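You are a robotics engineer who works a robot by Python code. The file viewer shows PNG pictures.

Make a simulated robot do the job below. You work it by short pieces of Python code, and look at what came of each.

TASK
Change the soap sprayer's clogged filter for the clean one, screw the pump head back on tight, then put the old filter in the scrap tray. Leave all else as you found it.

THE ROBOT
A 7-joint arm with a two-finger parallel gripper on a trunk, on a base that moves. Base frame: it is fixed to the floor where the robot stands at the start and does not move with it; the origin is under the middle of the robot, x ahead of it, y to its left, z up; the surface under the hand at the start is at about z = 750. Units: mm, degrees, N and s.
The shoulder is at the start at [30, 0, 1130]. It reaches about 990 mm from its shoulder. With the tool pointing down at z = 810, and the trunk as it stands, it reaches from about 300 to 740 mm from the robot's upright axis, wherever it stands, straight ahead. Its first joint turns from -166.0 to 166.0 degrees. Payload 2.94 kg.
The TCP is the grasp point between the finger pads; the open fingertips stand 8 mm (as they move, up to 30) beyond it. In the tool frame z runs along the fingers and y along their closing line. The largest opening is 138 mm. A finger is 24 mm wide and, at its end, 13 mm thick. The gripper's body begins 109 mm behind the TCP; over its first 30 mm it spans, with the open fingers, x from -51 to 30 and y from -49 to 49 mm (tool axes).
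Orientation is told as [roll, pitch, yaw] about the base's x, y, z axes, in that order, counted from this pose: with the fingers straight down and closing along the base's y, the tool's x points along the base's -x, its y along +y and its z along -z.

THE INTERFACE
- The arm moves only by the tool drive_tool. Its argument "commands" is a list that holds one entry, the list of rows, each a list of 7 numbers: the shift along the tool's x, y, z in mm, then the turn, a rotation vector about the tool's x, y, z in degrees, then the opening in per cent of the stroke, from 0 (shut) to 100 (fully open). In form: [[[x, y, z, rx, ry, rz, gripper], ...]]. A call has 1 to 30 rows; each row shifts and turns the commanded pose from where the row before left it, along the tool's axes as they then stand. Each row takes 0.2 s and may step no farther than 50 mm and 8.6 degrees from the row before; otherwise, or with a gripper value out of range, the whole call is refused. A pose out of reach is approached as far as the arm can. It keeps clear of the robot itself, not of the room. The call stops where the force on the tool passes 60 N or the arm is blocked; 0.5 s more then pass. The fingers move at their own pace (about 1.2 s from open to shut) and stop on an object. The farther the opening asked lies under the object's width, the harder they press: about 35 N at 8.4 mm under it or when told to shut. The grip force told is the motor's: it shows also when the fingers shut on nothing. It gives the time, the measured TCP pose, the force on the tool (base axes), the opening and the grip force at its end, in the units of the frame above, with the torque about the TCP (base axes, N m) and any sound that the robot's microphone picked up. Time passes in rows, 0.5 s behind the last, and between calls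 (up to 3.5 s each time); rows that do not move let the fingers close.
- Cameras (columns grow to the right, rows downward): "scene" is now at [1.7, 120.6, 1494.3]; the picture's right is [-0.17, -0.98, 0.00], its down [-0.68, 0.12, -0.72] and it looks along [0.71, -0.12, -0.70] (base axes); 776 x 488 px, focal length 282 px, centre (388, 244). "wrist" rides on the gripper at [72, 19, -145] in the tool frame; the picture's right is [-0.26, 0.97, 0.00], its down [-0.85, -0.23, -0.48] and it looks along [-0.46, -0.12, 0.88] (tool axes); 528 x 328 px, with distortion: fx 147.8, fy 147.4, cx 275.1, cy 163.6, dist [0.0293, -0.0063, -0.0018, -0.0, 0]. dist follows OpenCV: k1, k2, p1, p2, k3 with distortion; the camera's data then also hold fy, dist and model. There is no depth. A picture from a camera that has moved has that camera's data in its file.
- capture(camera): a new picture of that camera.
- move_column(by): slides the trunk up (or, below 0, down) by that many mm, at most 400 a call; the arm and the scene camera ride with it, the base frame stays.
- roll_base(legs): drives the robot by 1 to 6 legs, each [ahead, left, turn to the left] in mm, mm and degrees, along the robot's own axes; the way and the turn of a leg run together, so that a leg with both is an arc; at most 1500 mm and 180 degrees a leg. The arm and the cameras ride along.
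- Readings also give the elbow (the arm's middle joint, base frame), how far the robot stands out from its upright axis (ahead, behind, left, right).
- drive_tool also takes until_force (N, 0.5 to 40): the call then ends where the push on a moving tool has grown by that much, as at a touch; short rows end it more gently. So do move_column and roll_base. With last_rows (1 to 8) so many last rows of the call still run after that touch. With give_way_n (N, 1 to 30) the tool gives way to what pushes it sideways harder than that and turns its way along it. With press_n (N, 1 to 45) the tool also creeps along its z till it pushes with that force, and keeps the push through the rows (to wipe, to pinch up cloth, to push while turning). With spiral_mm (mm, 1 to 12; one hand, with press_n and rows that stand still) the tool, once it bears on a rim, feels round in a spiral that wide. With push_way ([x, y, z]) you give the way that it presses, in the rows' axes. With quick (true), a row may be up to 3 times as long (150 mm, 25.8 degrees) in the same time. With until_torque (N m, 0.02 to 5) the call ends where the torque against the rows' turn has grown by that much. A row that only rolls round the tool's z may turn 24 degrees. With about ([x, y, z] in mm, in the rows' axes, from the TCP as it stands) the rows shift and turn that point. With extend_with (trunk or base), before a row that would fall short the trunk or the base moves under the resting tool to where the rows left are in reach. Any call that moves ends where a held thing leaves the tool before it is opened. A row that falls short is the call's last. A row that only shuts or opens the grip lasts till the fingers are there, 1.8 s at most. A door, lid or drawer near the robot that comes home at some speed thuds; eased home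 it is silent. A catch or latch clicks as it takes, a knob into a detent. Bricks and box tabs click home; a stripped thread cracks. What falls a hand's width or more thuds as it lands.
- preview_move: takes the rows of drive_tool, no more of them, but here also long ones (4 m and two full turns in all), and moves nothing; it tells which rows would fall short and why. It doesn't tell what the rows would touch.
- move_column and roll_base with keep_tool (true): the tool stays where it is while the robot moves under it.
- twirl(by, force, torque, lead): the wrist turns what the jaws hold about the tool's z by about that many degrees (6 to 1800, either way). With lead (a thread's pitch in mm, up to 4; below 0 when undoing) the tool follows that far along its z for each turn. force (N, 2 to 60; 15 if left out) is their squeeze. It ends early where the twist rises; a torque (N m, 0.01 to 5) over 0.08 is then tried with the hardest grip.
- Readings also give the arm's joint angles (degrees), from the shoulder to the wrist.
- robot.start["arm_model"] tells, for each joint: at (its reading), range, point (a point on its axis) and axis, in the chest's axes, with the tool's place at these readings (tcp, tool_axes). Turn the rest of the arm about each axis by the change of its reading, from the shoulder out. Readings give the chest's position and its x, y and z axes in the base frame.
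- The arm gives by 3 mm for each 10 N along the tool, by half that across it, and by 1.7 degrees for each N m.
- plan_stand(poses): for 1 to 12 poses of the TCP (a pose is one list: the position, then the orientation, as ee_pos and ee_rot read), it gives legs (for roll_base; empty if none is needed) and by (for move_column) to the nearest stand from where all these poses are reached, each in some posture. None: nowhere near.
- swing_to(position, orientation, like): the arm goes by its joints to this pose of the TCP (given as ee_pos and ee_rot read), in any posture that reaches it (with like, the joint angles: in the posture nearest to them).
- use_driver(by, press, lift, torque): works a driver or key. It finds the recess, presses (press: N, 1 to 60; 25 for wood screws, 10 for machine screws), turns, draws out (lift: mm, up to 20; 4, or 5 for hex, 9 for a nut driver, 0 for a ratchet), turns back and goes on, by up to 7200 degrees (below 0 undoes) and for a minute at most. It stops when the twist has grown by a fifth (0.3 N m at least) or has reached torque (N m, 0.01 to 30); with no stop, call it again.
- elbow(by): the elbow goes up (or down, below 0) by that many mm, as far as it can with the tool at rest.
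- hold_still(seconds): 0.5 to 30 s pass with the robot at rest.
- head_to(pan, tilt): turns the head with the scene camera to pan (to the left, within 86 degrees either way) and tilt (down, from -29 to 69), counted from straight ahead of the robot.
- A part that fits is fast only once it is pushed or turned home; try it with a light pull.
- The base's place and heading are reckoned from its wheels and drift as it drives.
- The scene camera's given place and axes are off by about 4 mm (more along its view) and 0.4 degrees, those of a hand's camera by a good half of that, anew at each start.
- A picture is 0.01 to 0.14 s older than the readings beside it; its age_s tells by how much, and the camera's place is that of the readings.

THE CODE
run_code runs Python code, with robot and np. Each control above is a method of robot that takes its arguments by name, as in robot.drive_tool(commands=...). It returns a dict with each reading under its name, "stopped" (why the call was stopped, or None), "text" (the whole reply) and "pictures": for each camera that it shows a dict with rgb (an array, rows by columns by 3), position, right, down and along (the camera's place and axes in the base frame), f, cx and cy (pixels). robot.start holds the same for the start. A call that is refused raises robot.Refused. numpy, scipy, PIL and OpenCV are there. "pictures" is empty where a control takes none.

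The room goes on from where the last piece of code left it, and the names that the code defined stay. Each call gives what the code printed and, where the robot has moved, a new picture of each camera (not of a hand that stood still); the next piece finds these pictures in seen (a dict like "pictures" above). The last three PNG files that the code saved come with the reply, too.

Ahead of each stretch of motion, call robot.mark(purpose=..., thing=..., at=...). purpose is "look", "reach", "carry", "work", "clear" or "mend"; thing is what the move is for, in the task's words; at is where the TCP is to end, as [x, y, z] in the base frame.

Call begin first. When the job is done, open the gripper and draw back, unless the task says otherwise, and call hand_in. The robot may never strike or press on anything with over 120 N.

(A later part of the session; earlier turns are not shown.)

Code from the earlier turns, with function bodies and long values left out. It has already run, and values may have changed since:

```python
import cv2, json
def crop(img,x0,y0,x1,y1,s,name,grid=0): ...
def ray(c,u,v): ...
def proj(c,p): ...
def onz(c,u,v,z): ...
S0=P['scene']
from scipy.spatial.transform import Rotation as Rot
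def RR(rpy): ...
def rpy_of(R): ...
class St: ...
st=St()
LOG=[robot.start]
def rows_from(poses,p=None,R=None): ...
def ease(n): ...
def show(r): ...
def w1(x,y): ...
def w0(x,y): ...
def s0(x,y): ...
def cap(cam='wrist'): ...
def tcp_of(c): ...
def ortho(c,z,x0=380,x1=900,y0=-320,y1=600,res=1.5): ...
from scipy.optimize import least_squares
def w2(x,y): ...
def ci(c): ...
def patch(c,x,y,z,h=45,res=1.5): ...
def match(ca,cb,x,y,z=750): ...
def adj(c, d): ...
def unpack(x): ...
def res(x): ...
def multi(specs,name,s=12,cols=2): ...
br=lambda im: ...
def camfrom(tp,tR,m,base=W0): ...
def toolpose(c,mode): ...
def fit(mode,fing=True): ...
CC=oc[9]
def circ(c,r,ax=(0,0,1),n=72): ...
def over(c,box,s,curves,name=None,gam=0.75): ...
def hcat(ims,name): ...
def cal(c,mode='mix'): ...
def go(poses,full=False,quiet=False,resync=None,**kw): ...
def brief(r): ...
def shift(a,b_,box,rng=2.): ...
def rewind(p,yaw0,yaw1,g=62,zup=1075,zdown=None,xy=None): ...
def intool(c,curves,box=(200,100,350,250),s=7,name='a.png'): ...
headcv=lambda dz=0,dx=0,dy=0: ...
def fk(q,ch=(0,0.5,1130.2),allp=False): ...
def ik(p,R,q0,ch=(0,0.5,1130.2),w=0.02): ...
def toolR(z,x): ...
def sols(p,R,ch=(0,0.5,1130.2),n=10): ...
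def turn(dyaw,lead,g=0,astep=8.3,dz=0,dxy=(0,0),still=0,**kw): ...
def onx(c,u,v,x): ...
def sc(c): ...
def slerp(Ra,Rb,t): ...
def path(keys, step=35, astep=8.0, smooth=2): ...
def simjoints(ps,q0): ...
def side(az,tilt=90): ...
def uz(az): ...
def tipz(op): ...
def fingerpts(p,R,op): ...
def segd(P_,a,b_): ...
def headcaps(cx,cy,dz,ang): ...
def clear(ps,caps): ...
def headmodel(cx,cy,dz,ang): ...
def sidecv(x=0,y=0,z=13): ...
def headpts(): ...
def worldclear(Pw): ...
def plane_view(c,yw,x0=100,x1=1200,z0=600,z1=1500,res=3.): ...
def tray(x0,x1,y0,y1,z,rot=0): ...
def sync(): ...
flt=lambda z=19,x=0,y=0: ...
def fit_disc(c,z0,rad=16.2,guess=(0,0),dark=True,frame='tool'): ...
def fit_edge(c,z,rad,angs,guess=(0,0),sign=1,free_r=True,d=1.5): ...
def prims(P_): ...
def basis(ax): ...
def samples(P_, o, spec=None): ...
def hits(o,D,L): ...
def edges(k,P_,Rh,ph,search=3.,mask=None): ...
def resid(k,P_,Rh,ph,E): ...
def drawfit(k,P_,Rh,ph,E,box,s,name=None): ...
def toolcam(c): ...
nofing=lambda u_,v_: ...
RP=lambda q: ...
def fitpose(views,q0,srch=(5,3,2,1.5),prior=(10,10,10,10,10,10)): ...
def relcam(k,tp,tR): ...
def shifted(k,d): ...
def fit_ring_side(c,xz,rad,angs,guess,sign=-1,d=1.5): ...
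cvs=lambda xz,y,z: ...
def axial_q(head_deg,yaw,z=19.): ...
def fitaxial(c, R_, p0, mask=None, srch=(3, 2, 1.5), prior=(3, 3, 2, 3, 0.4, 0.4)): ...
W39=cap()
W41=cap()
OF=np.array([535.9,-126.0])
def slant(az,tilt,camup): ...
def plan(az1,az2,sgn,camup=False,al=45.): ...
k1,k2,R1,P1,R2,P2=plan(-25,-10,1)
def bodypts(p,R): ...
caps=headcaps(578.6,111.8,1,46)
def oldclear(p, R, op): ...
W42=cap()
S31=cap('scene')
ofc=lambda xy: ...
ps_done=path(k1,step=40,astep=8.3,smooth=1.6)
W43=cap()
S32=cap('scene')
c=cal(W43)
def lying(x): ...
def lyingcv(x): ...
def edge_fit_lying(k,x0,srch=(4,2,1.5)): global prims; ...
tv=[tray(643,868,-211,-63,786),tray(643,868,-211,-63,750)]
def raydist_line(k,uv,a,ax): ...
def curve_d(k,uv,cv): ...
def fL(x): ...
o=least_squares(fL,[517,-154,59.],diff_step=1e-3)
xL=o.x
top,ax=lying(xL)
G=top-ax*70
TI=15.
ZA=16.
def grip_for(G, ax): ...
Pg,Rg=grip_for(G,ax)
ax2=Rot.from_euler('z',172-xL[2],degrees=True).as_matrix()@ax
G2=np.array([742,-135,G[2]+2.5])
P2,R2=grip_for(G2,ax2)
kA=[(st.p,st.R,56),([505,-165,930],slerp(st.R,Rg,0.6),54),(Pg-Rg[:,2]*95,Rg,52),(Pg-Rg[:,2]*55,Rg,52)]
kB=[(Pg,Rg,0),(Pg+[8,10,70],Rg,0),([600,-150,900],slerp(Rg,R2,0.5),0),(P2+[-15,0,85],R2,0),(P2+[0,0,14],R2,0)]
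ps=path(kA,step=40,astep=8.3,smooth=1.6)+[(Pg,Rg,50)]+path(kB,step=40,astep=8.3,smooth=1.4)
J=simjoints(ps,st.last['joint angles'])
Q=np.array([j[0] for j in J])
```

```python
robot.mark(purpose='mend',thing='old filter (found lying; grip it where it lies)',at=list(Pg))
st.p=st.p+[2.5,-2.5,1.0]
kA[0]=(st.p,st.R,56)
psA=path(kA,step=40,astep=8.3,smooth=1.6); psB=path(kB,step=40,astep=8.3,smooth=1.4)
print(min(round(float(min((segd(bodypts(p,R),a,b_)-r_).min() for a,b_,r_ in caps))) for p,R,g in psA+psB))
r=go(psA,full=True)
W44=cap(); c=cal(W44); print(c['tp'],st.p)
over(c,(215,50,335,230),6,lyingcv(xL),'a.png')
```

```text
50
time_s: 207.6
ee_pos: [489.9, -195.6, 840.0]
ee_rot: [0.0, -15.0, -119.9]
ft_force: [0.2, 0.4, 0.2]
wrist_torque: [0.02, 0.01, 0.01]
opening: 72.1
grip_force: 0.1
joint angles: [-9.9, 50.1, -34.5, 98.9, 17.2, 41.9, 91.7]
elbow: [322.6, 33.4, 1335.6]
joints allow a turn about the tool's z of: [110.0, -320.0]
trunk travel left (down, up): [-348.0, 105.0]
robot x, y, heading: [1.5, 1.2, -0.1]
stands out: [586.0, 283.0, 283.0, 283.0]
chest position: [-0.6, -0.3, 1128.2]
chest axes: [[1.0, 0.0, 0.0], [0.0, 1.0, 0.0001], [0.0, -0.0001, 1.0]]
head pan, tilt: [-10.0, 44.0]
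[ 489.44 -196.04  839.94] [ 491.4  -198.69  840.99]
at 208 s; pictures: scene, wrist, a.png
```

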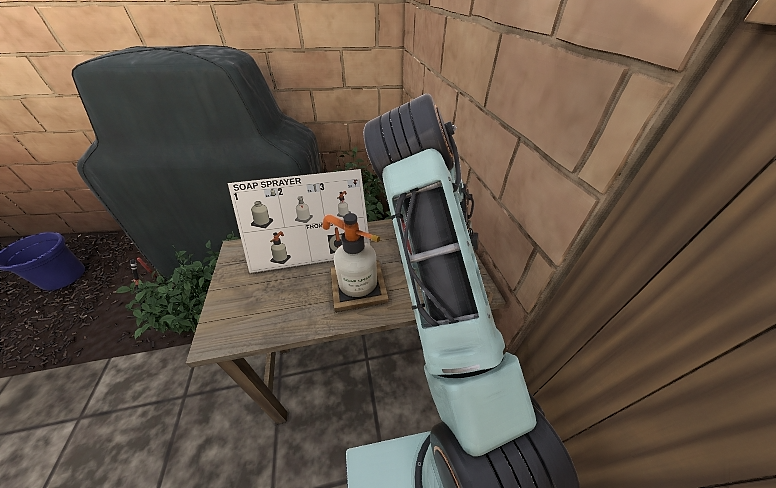

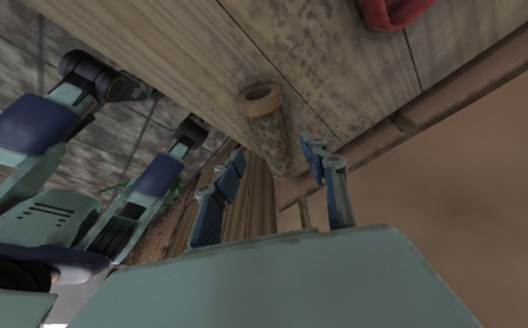

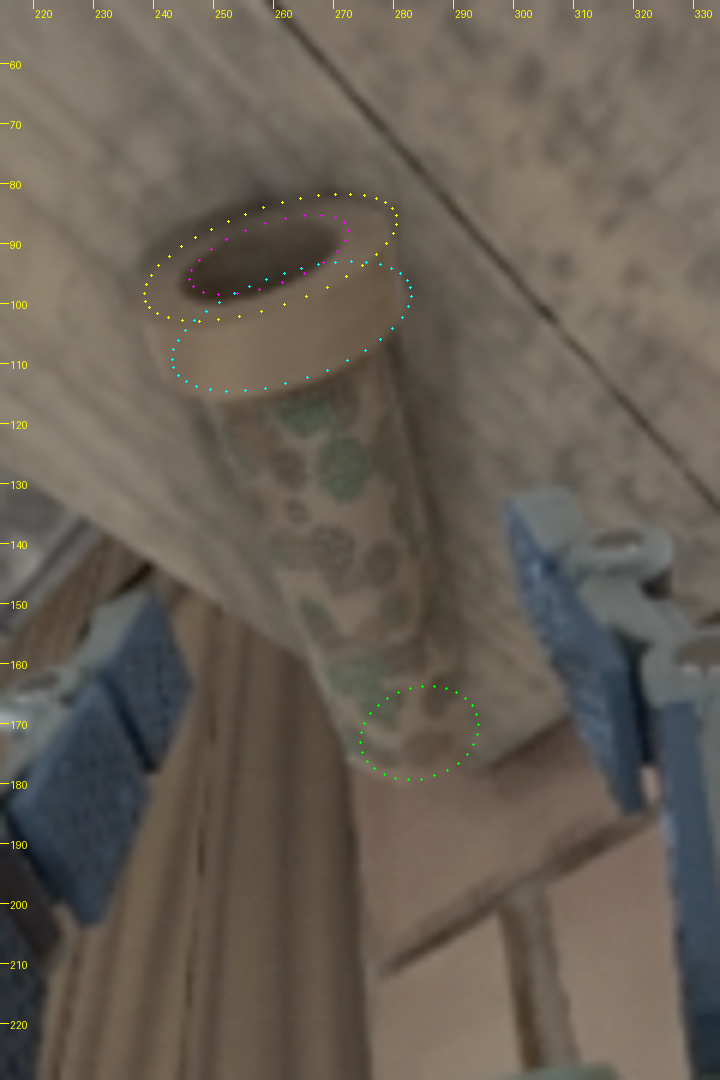

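```python
st.p=c['tp'].copy()
pg=Pg+Rg@[-1,-2.3,-0.5]; Rg2=Rg@Rot.from_euler('z',0.5,degrees=True).as_matrix()
r=go(path([(st.p,st.R,52),(pg,Rg2,44)],step=20,smooth=1.2)+[(pg,Rg2,37),(pg,Rg2,32),(pg,Rg2,28),(pg,Rg2,0),(pg,Rg2,0),(pg,Rg2,0)])
W45=cap(); c=cal(W45); print(c['tp'],st.p)
xL2=xL+np.r_[(Rg@[-1,-1.5,0])[:2],-0.6]
over(c,(215,50,335,230),6,lyingcv(xL2),'a.png')
```

```text
210.5 [482.5, -213.2, 788.8] [0.4, -14.8, -120.5] F [-0.9, 0.1, -0.1] T [-0.01, -0.03, 0.01] op 37.7 34.8 j7 89.9 ['mean force: [-0.03, -0.22, -0.06]']
[ 482.6  -212.97  788.89] [ 481.82 -210.56  788.61]
at 211 s; pictures: scene, wrist, a.png
```

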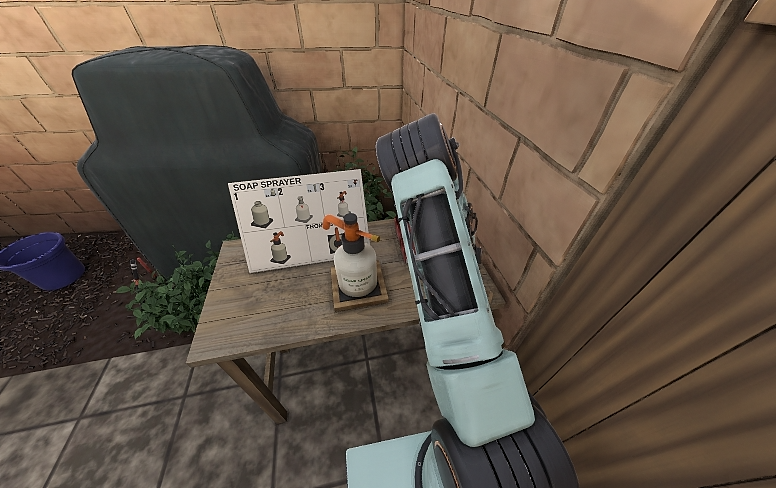

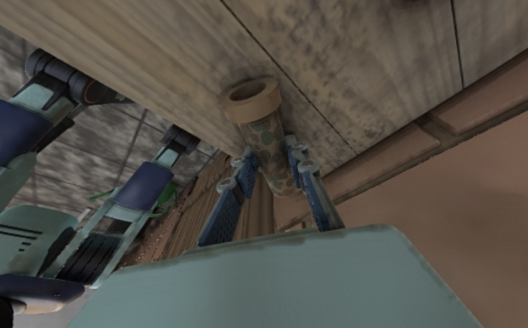

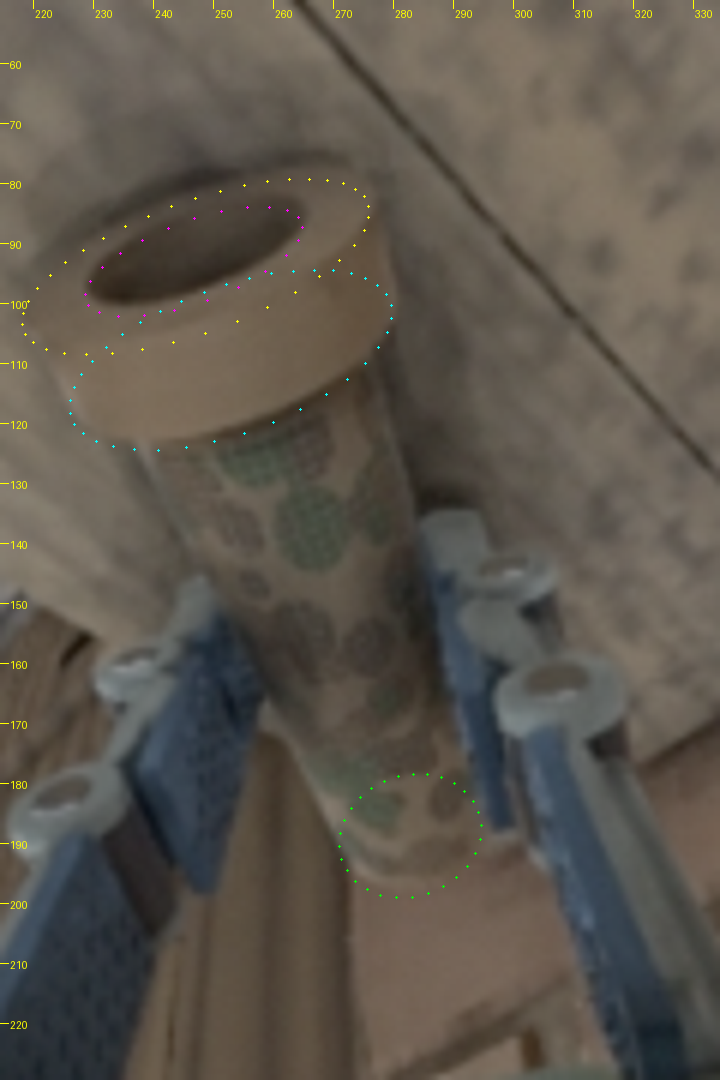

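```python
robot.mark(purpose='carry',thing='old filter (into the scrap tray)',at=list(P2))
st.p=(st.p+c['tp'])/2
G2=np.array([745,-136,G[2]+2.5]); P2,R2=grip_for(G2,ax2)
kB=[(st.p,st.R,0),(st.p+[8,10,70],st.R,0),([600,-150,895],slerp(st.R,R2,0.52),0),(P2+[-8,0,85],R2,0),(P2+[0,0,16],R2,0)]
r=go(path(kB,step=40,astep=8.3,smooth=1.4),full=True)
W46=cap(); S33=cap('scene'); c=cal(W46); print(c['tp'],st.p)
over(c,(130,0,420,240),4,tv,'a.png')
```

```text
time_s: 214.8
ee_pos: [740.4, -135.7, 807.8]
ee_rot: [-0.1, -15.2, -7.8]
ft_force: [0.1, 0.3, 0.6]
wrist_torque: [0.02, -0.01, 0.0]
opening: 37.7
grip_force: 34.5
joint angles: [12.2, 66.9, 2.6, 57.2, -2.5, 40.8, -2.2]
elbow: [365.6, -73.7, 1239.4]
joints allow a turn about the tool's z of: [200.0, -190.0]
trunk travel left (down, up): [-348.0, 105.0]
robot x, y, heading: [1.5, 1.2, -0.1]
stands out: [765.0, 283.0, 283.0, 283.0]
chest position: [-0.6, -0.2, 1128.2]
chest axes: [[1.0, 0.0, 0.0001], [0.0, 1.0, 0.0], [-0.0001, 0.0, 1.0]]
head pan, tilt: [-10.0, 44.0]
[ 741.32 -134.61  806.93] [ 740.9  -135.42  806.36]
at 215 s; pictures: scene, wrist, a.png
```

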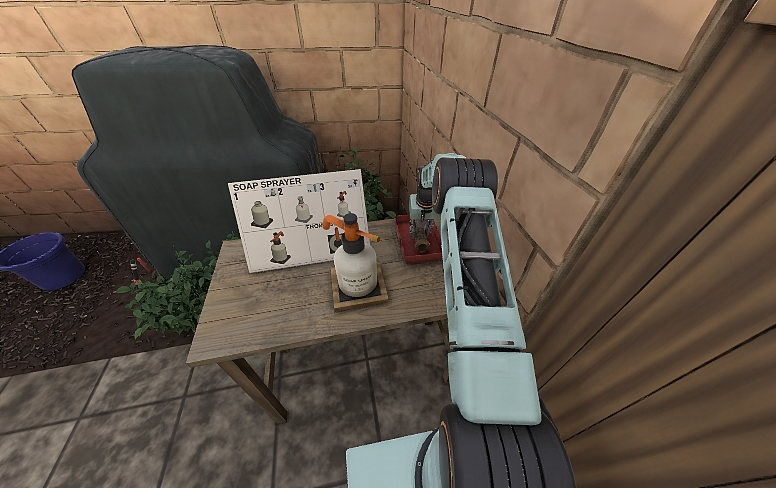

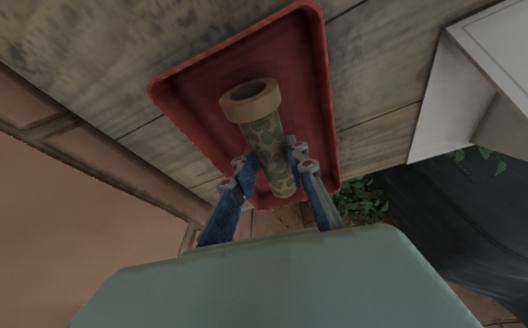

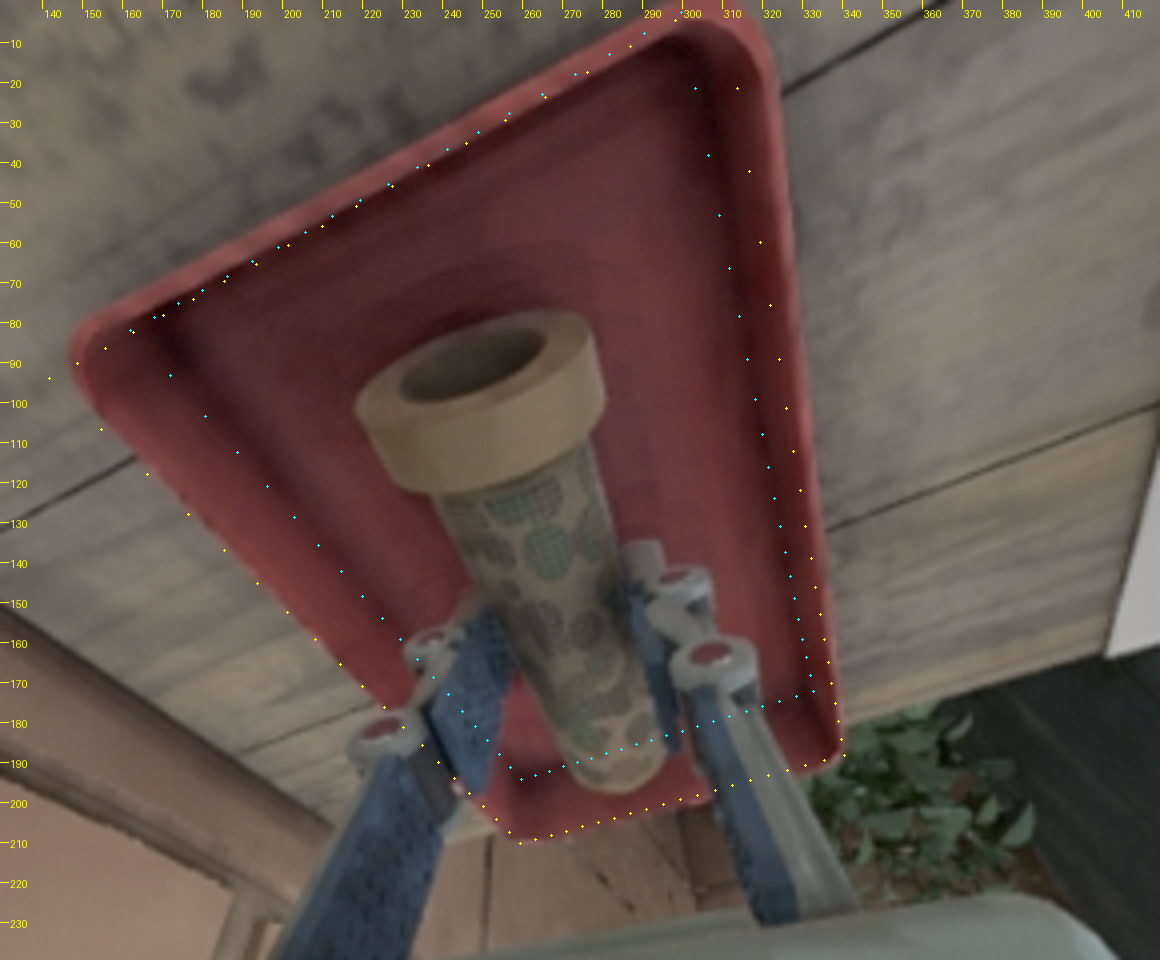

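```python
r=go([(st.p+[0,0,-d],st.R,0) for d in (3.5,7,9.5,11.5,13,14.5,16,17.5,19,20.5)],until_force=2.0,full=True)
```

```text
time_s: 216.8
ee_pos: [740.9, -132.6, 792.3]
ee_rot: [-0.2, -15.0, -7.7]
ft_force: [-0.2, 0.3, 0.2]
wrist_torque: [0.0, 0.04, 0.0]
opening: 37.7
grip_force: 35.1
joint angles: [12.0, 68.4, 2.5, 56.8, -2.5, 39.9, -1.9]
elbow: [370.9, -69.8, 1228.9]
joints allow a turn about the tool's z of: [200.0, -190.0]
trunk travel left (down, up): [-348.0, 105.0]
robot x, y, heading: [1.5, 1.2, -0.1]
stands out: [765.0, 283.0, 283.0, 283.0]
chest position: [-0.6, -0.2, 1128.2]
chest axes: [[1.0, 0.0, 0.0], [0.0, 1.0, 0.0], [0.0, 0.0, 1.0]]
head pan, tilt: [-10.0, 44.0]
stopped in row 8: the force on the tool changed by as much as was asked; the commanded pose now lies on the row's line, as far along as the tool got
at 217 s; pictures: scene, wrist
```

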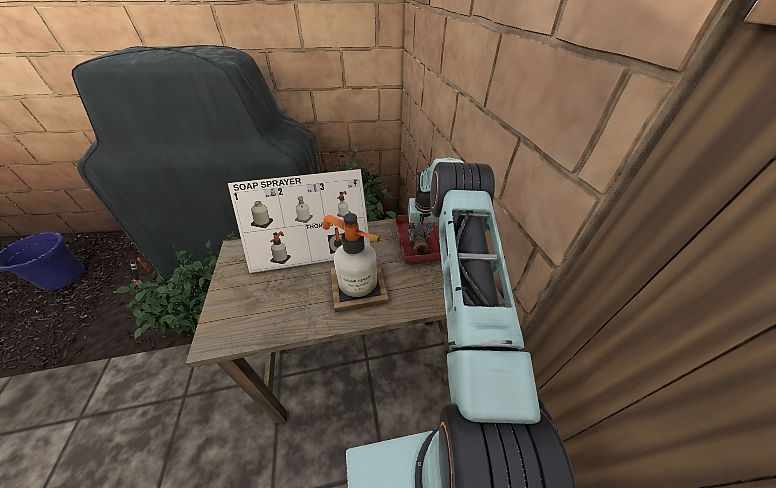

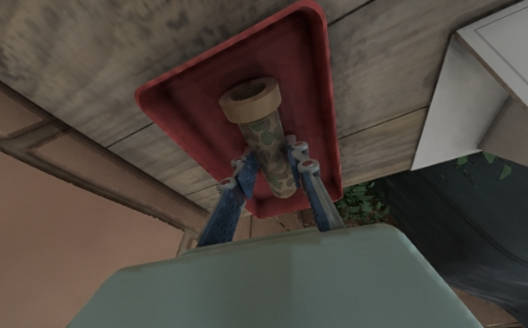

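```python
robot.mark(purpose='clear',thing='old filter',at=[560,-135,1100])
st.p=np.array([740.8,-134.0,792.2]); st.R=R2
r=go([(st.p,st.R,g) for g in (26,31,37,44)])
keys=[(st.p,st.R,44),(st.p+[-12,2,85],st.R,48),([650,-135,1020],slerp(st.R,RR([0,0,0]),0.6),90),([560,-135,1100],RR([0,0,0]),100)]
r=go(path(keys,step=42,smooth=1.5),full=True)
r=robot.hold_still(seconds=1.0); st.last=r; brief(r)
W47=cap(); S34=cap('scene'); c=cal(W47)
crop(br(W47['rgb']),200,70,450,230,5,'a.png',10)
cs=sc(S34)
hcat([over(cs,(310,200,390,315),8,[circ([578.6,111.8,931.6],30.3,n=40)]),over(CC[3],(310,200,390,315),8,[circ([579.7,113,931.6],30.3,n=40)])],'b.png')
print(shift(S0,S34,(340,291,372,299)),shift(S0,S34,(332,299,388,313)),shift(S0,S34,(240,195,300,260)),shift(S0,S34,(344,249,352,256)))
```

```text
218.1 [740.9, -134.2, 793.6] [-0.2, -15.0, -7.7] F [-0.5, 0.7, 0.1] T [0.0, 0.01, -0.01] op 60.3 0.2 j7 -2.0 ['mean force: [-0.06, 0.29, -0.14]']
time_s: 220.7
ee_pos: [556.4, -137.1, 1101.0]
ee_rot: [0.1, -0.5, 0.3]
ft_force: [-0.3, 0.3, -0.3]
wrist_torque: [0.01, -0.01, 0.02]
opening: 136.8
grip_force: 0.0
joint angles: [17.8, 27.4, 4.6, 78.0, -2.0, 74.3, -13.5]
elbow: [217.2, -57.2, 1431.4]
joints allow a turn about the tool's z of: [200.0, -190.0]
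trunk travel left (down, up): [-348.0, 105.0]
robot x, y, heading: [1.5, 1.2, -0.1]
stands out: [607.0, 283.0, 283.0, 283.0]
chest position: [-0.6, -0.2, 1128.2]
chest axes: [[1.0, 0.0, 0.0], [0.0, 1.0, 0.0], [0.0, 0.0, 1.0]]
head pan, tilt: [-10.0, 44.0]
221.7 [556.9, -137.1, 1100.7] [0.1, -0.3, 0.2] F [0.8, 0.7, 0.3] T [0.0, -0.05, -0.01] op 136.8 0.0 j7 -13.5 ['mean force: [0.12, -0.03, -0.07]']
(array([ 0.05, -0.32]), np.float64(0.9915167593222127)) (array([-0.16, -0.32]), np.float64(0.985303664520011)) (array([-0.12, -0.38]), np.float64(0.9802470916847803)) (array([ 0.05, -0.36]), np.float64(0.9939816212042673))
at 222 s; pictures: scene, wrist, a.png, b.png
```

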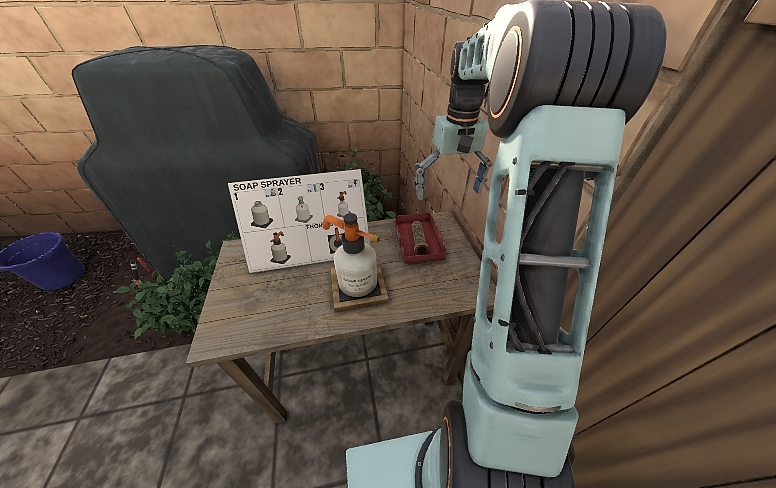

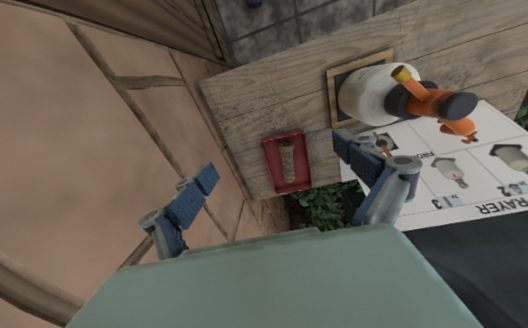

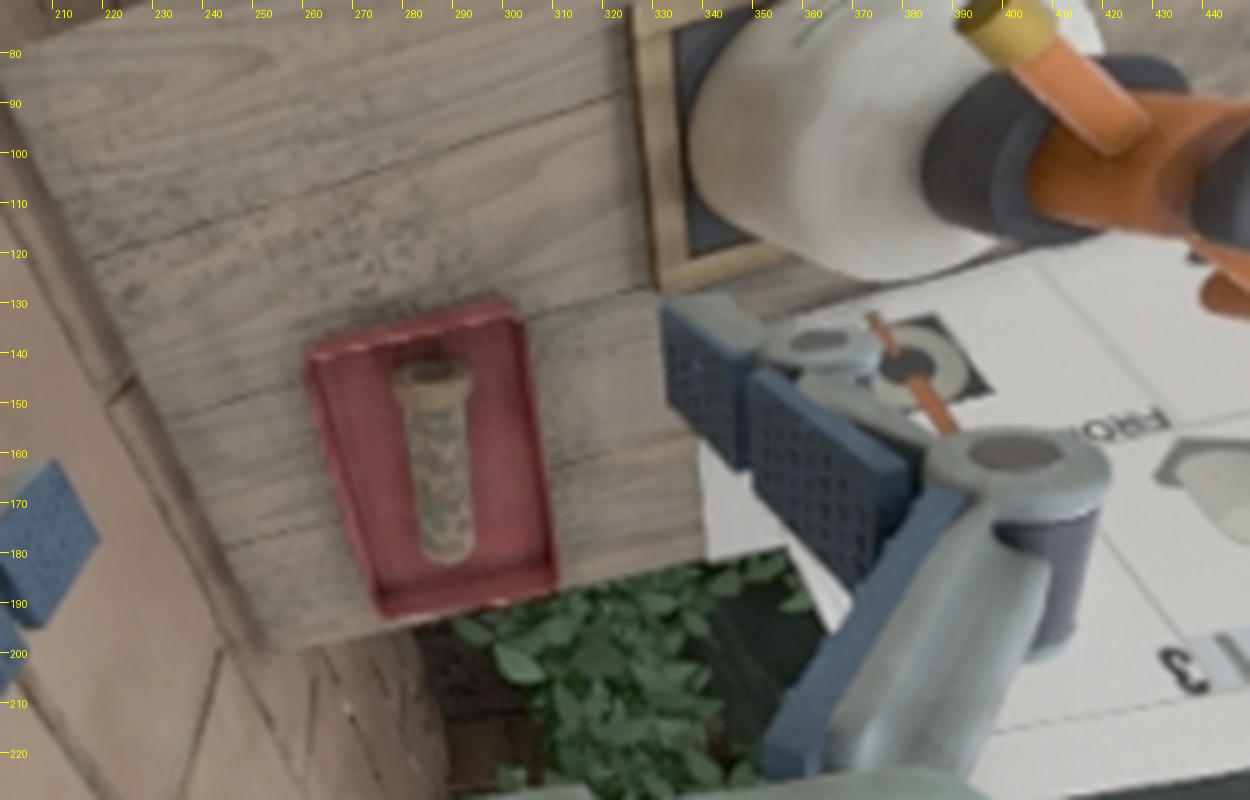

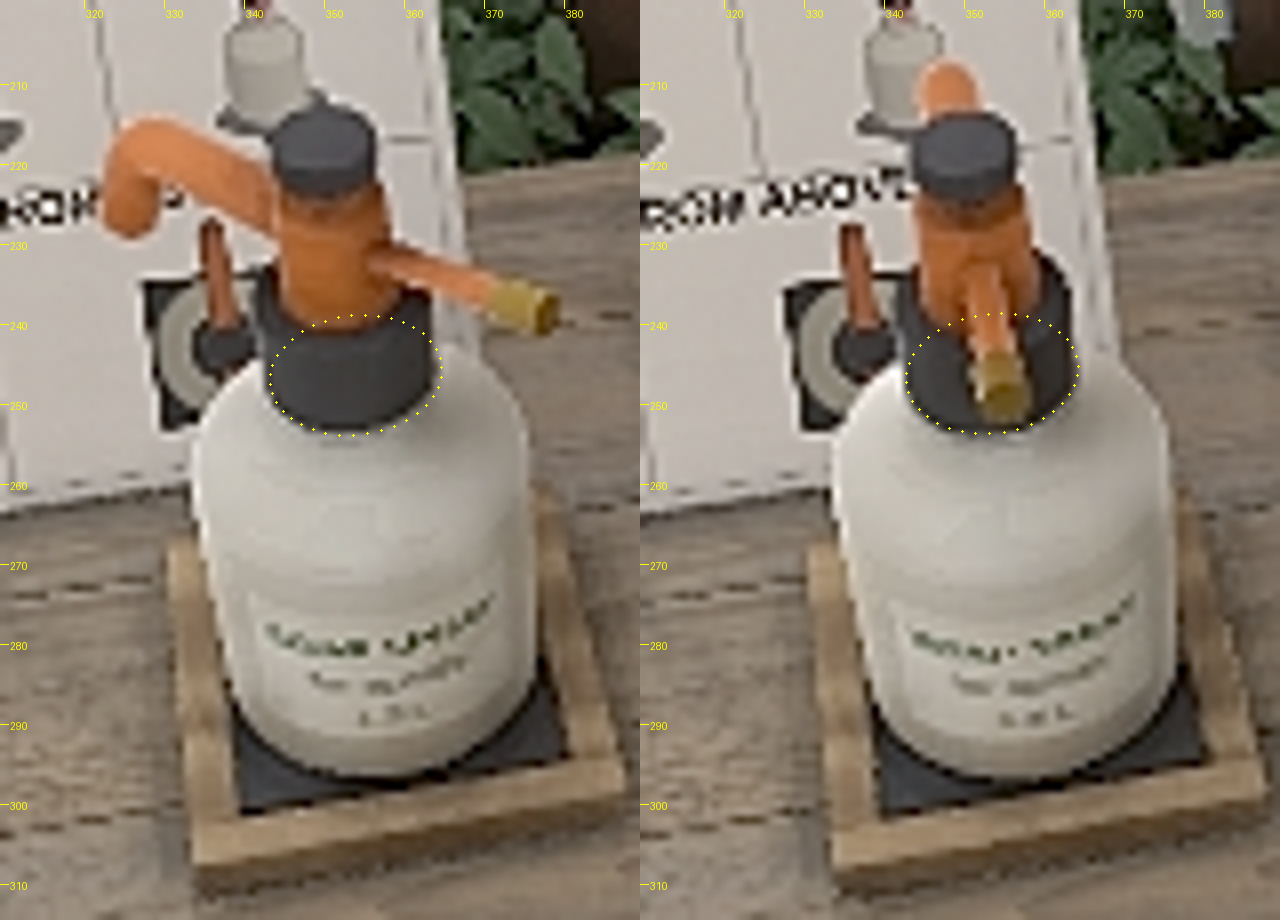

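Request:
hand_in()

```text
Handed in.
```

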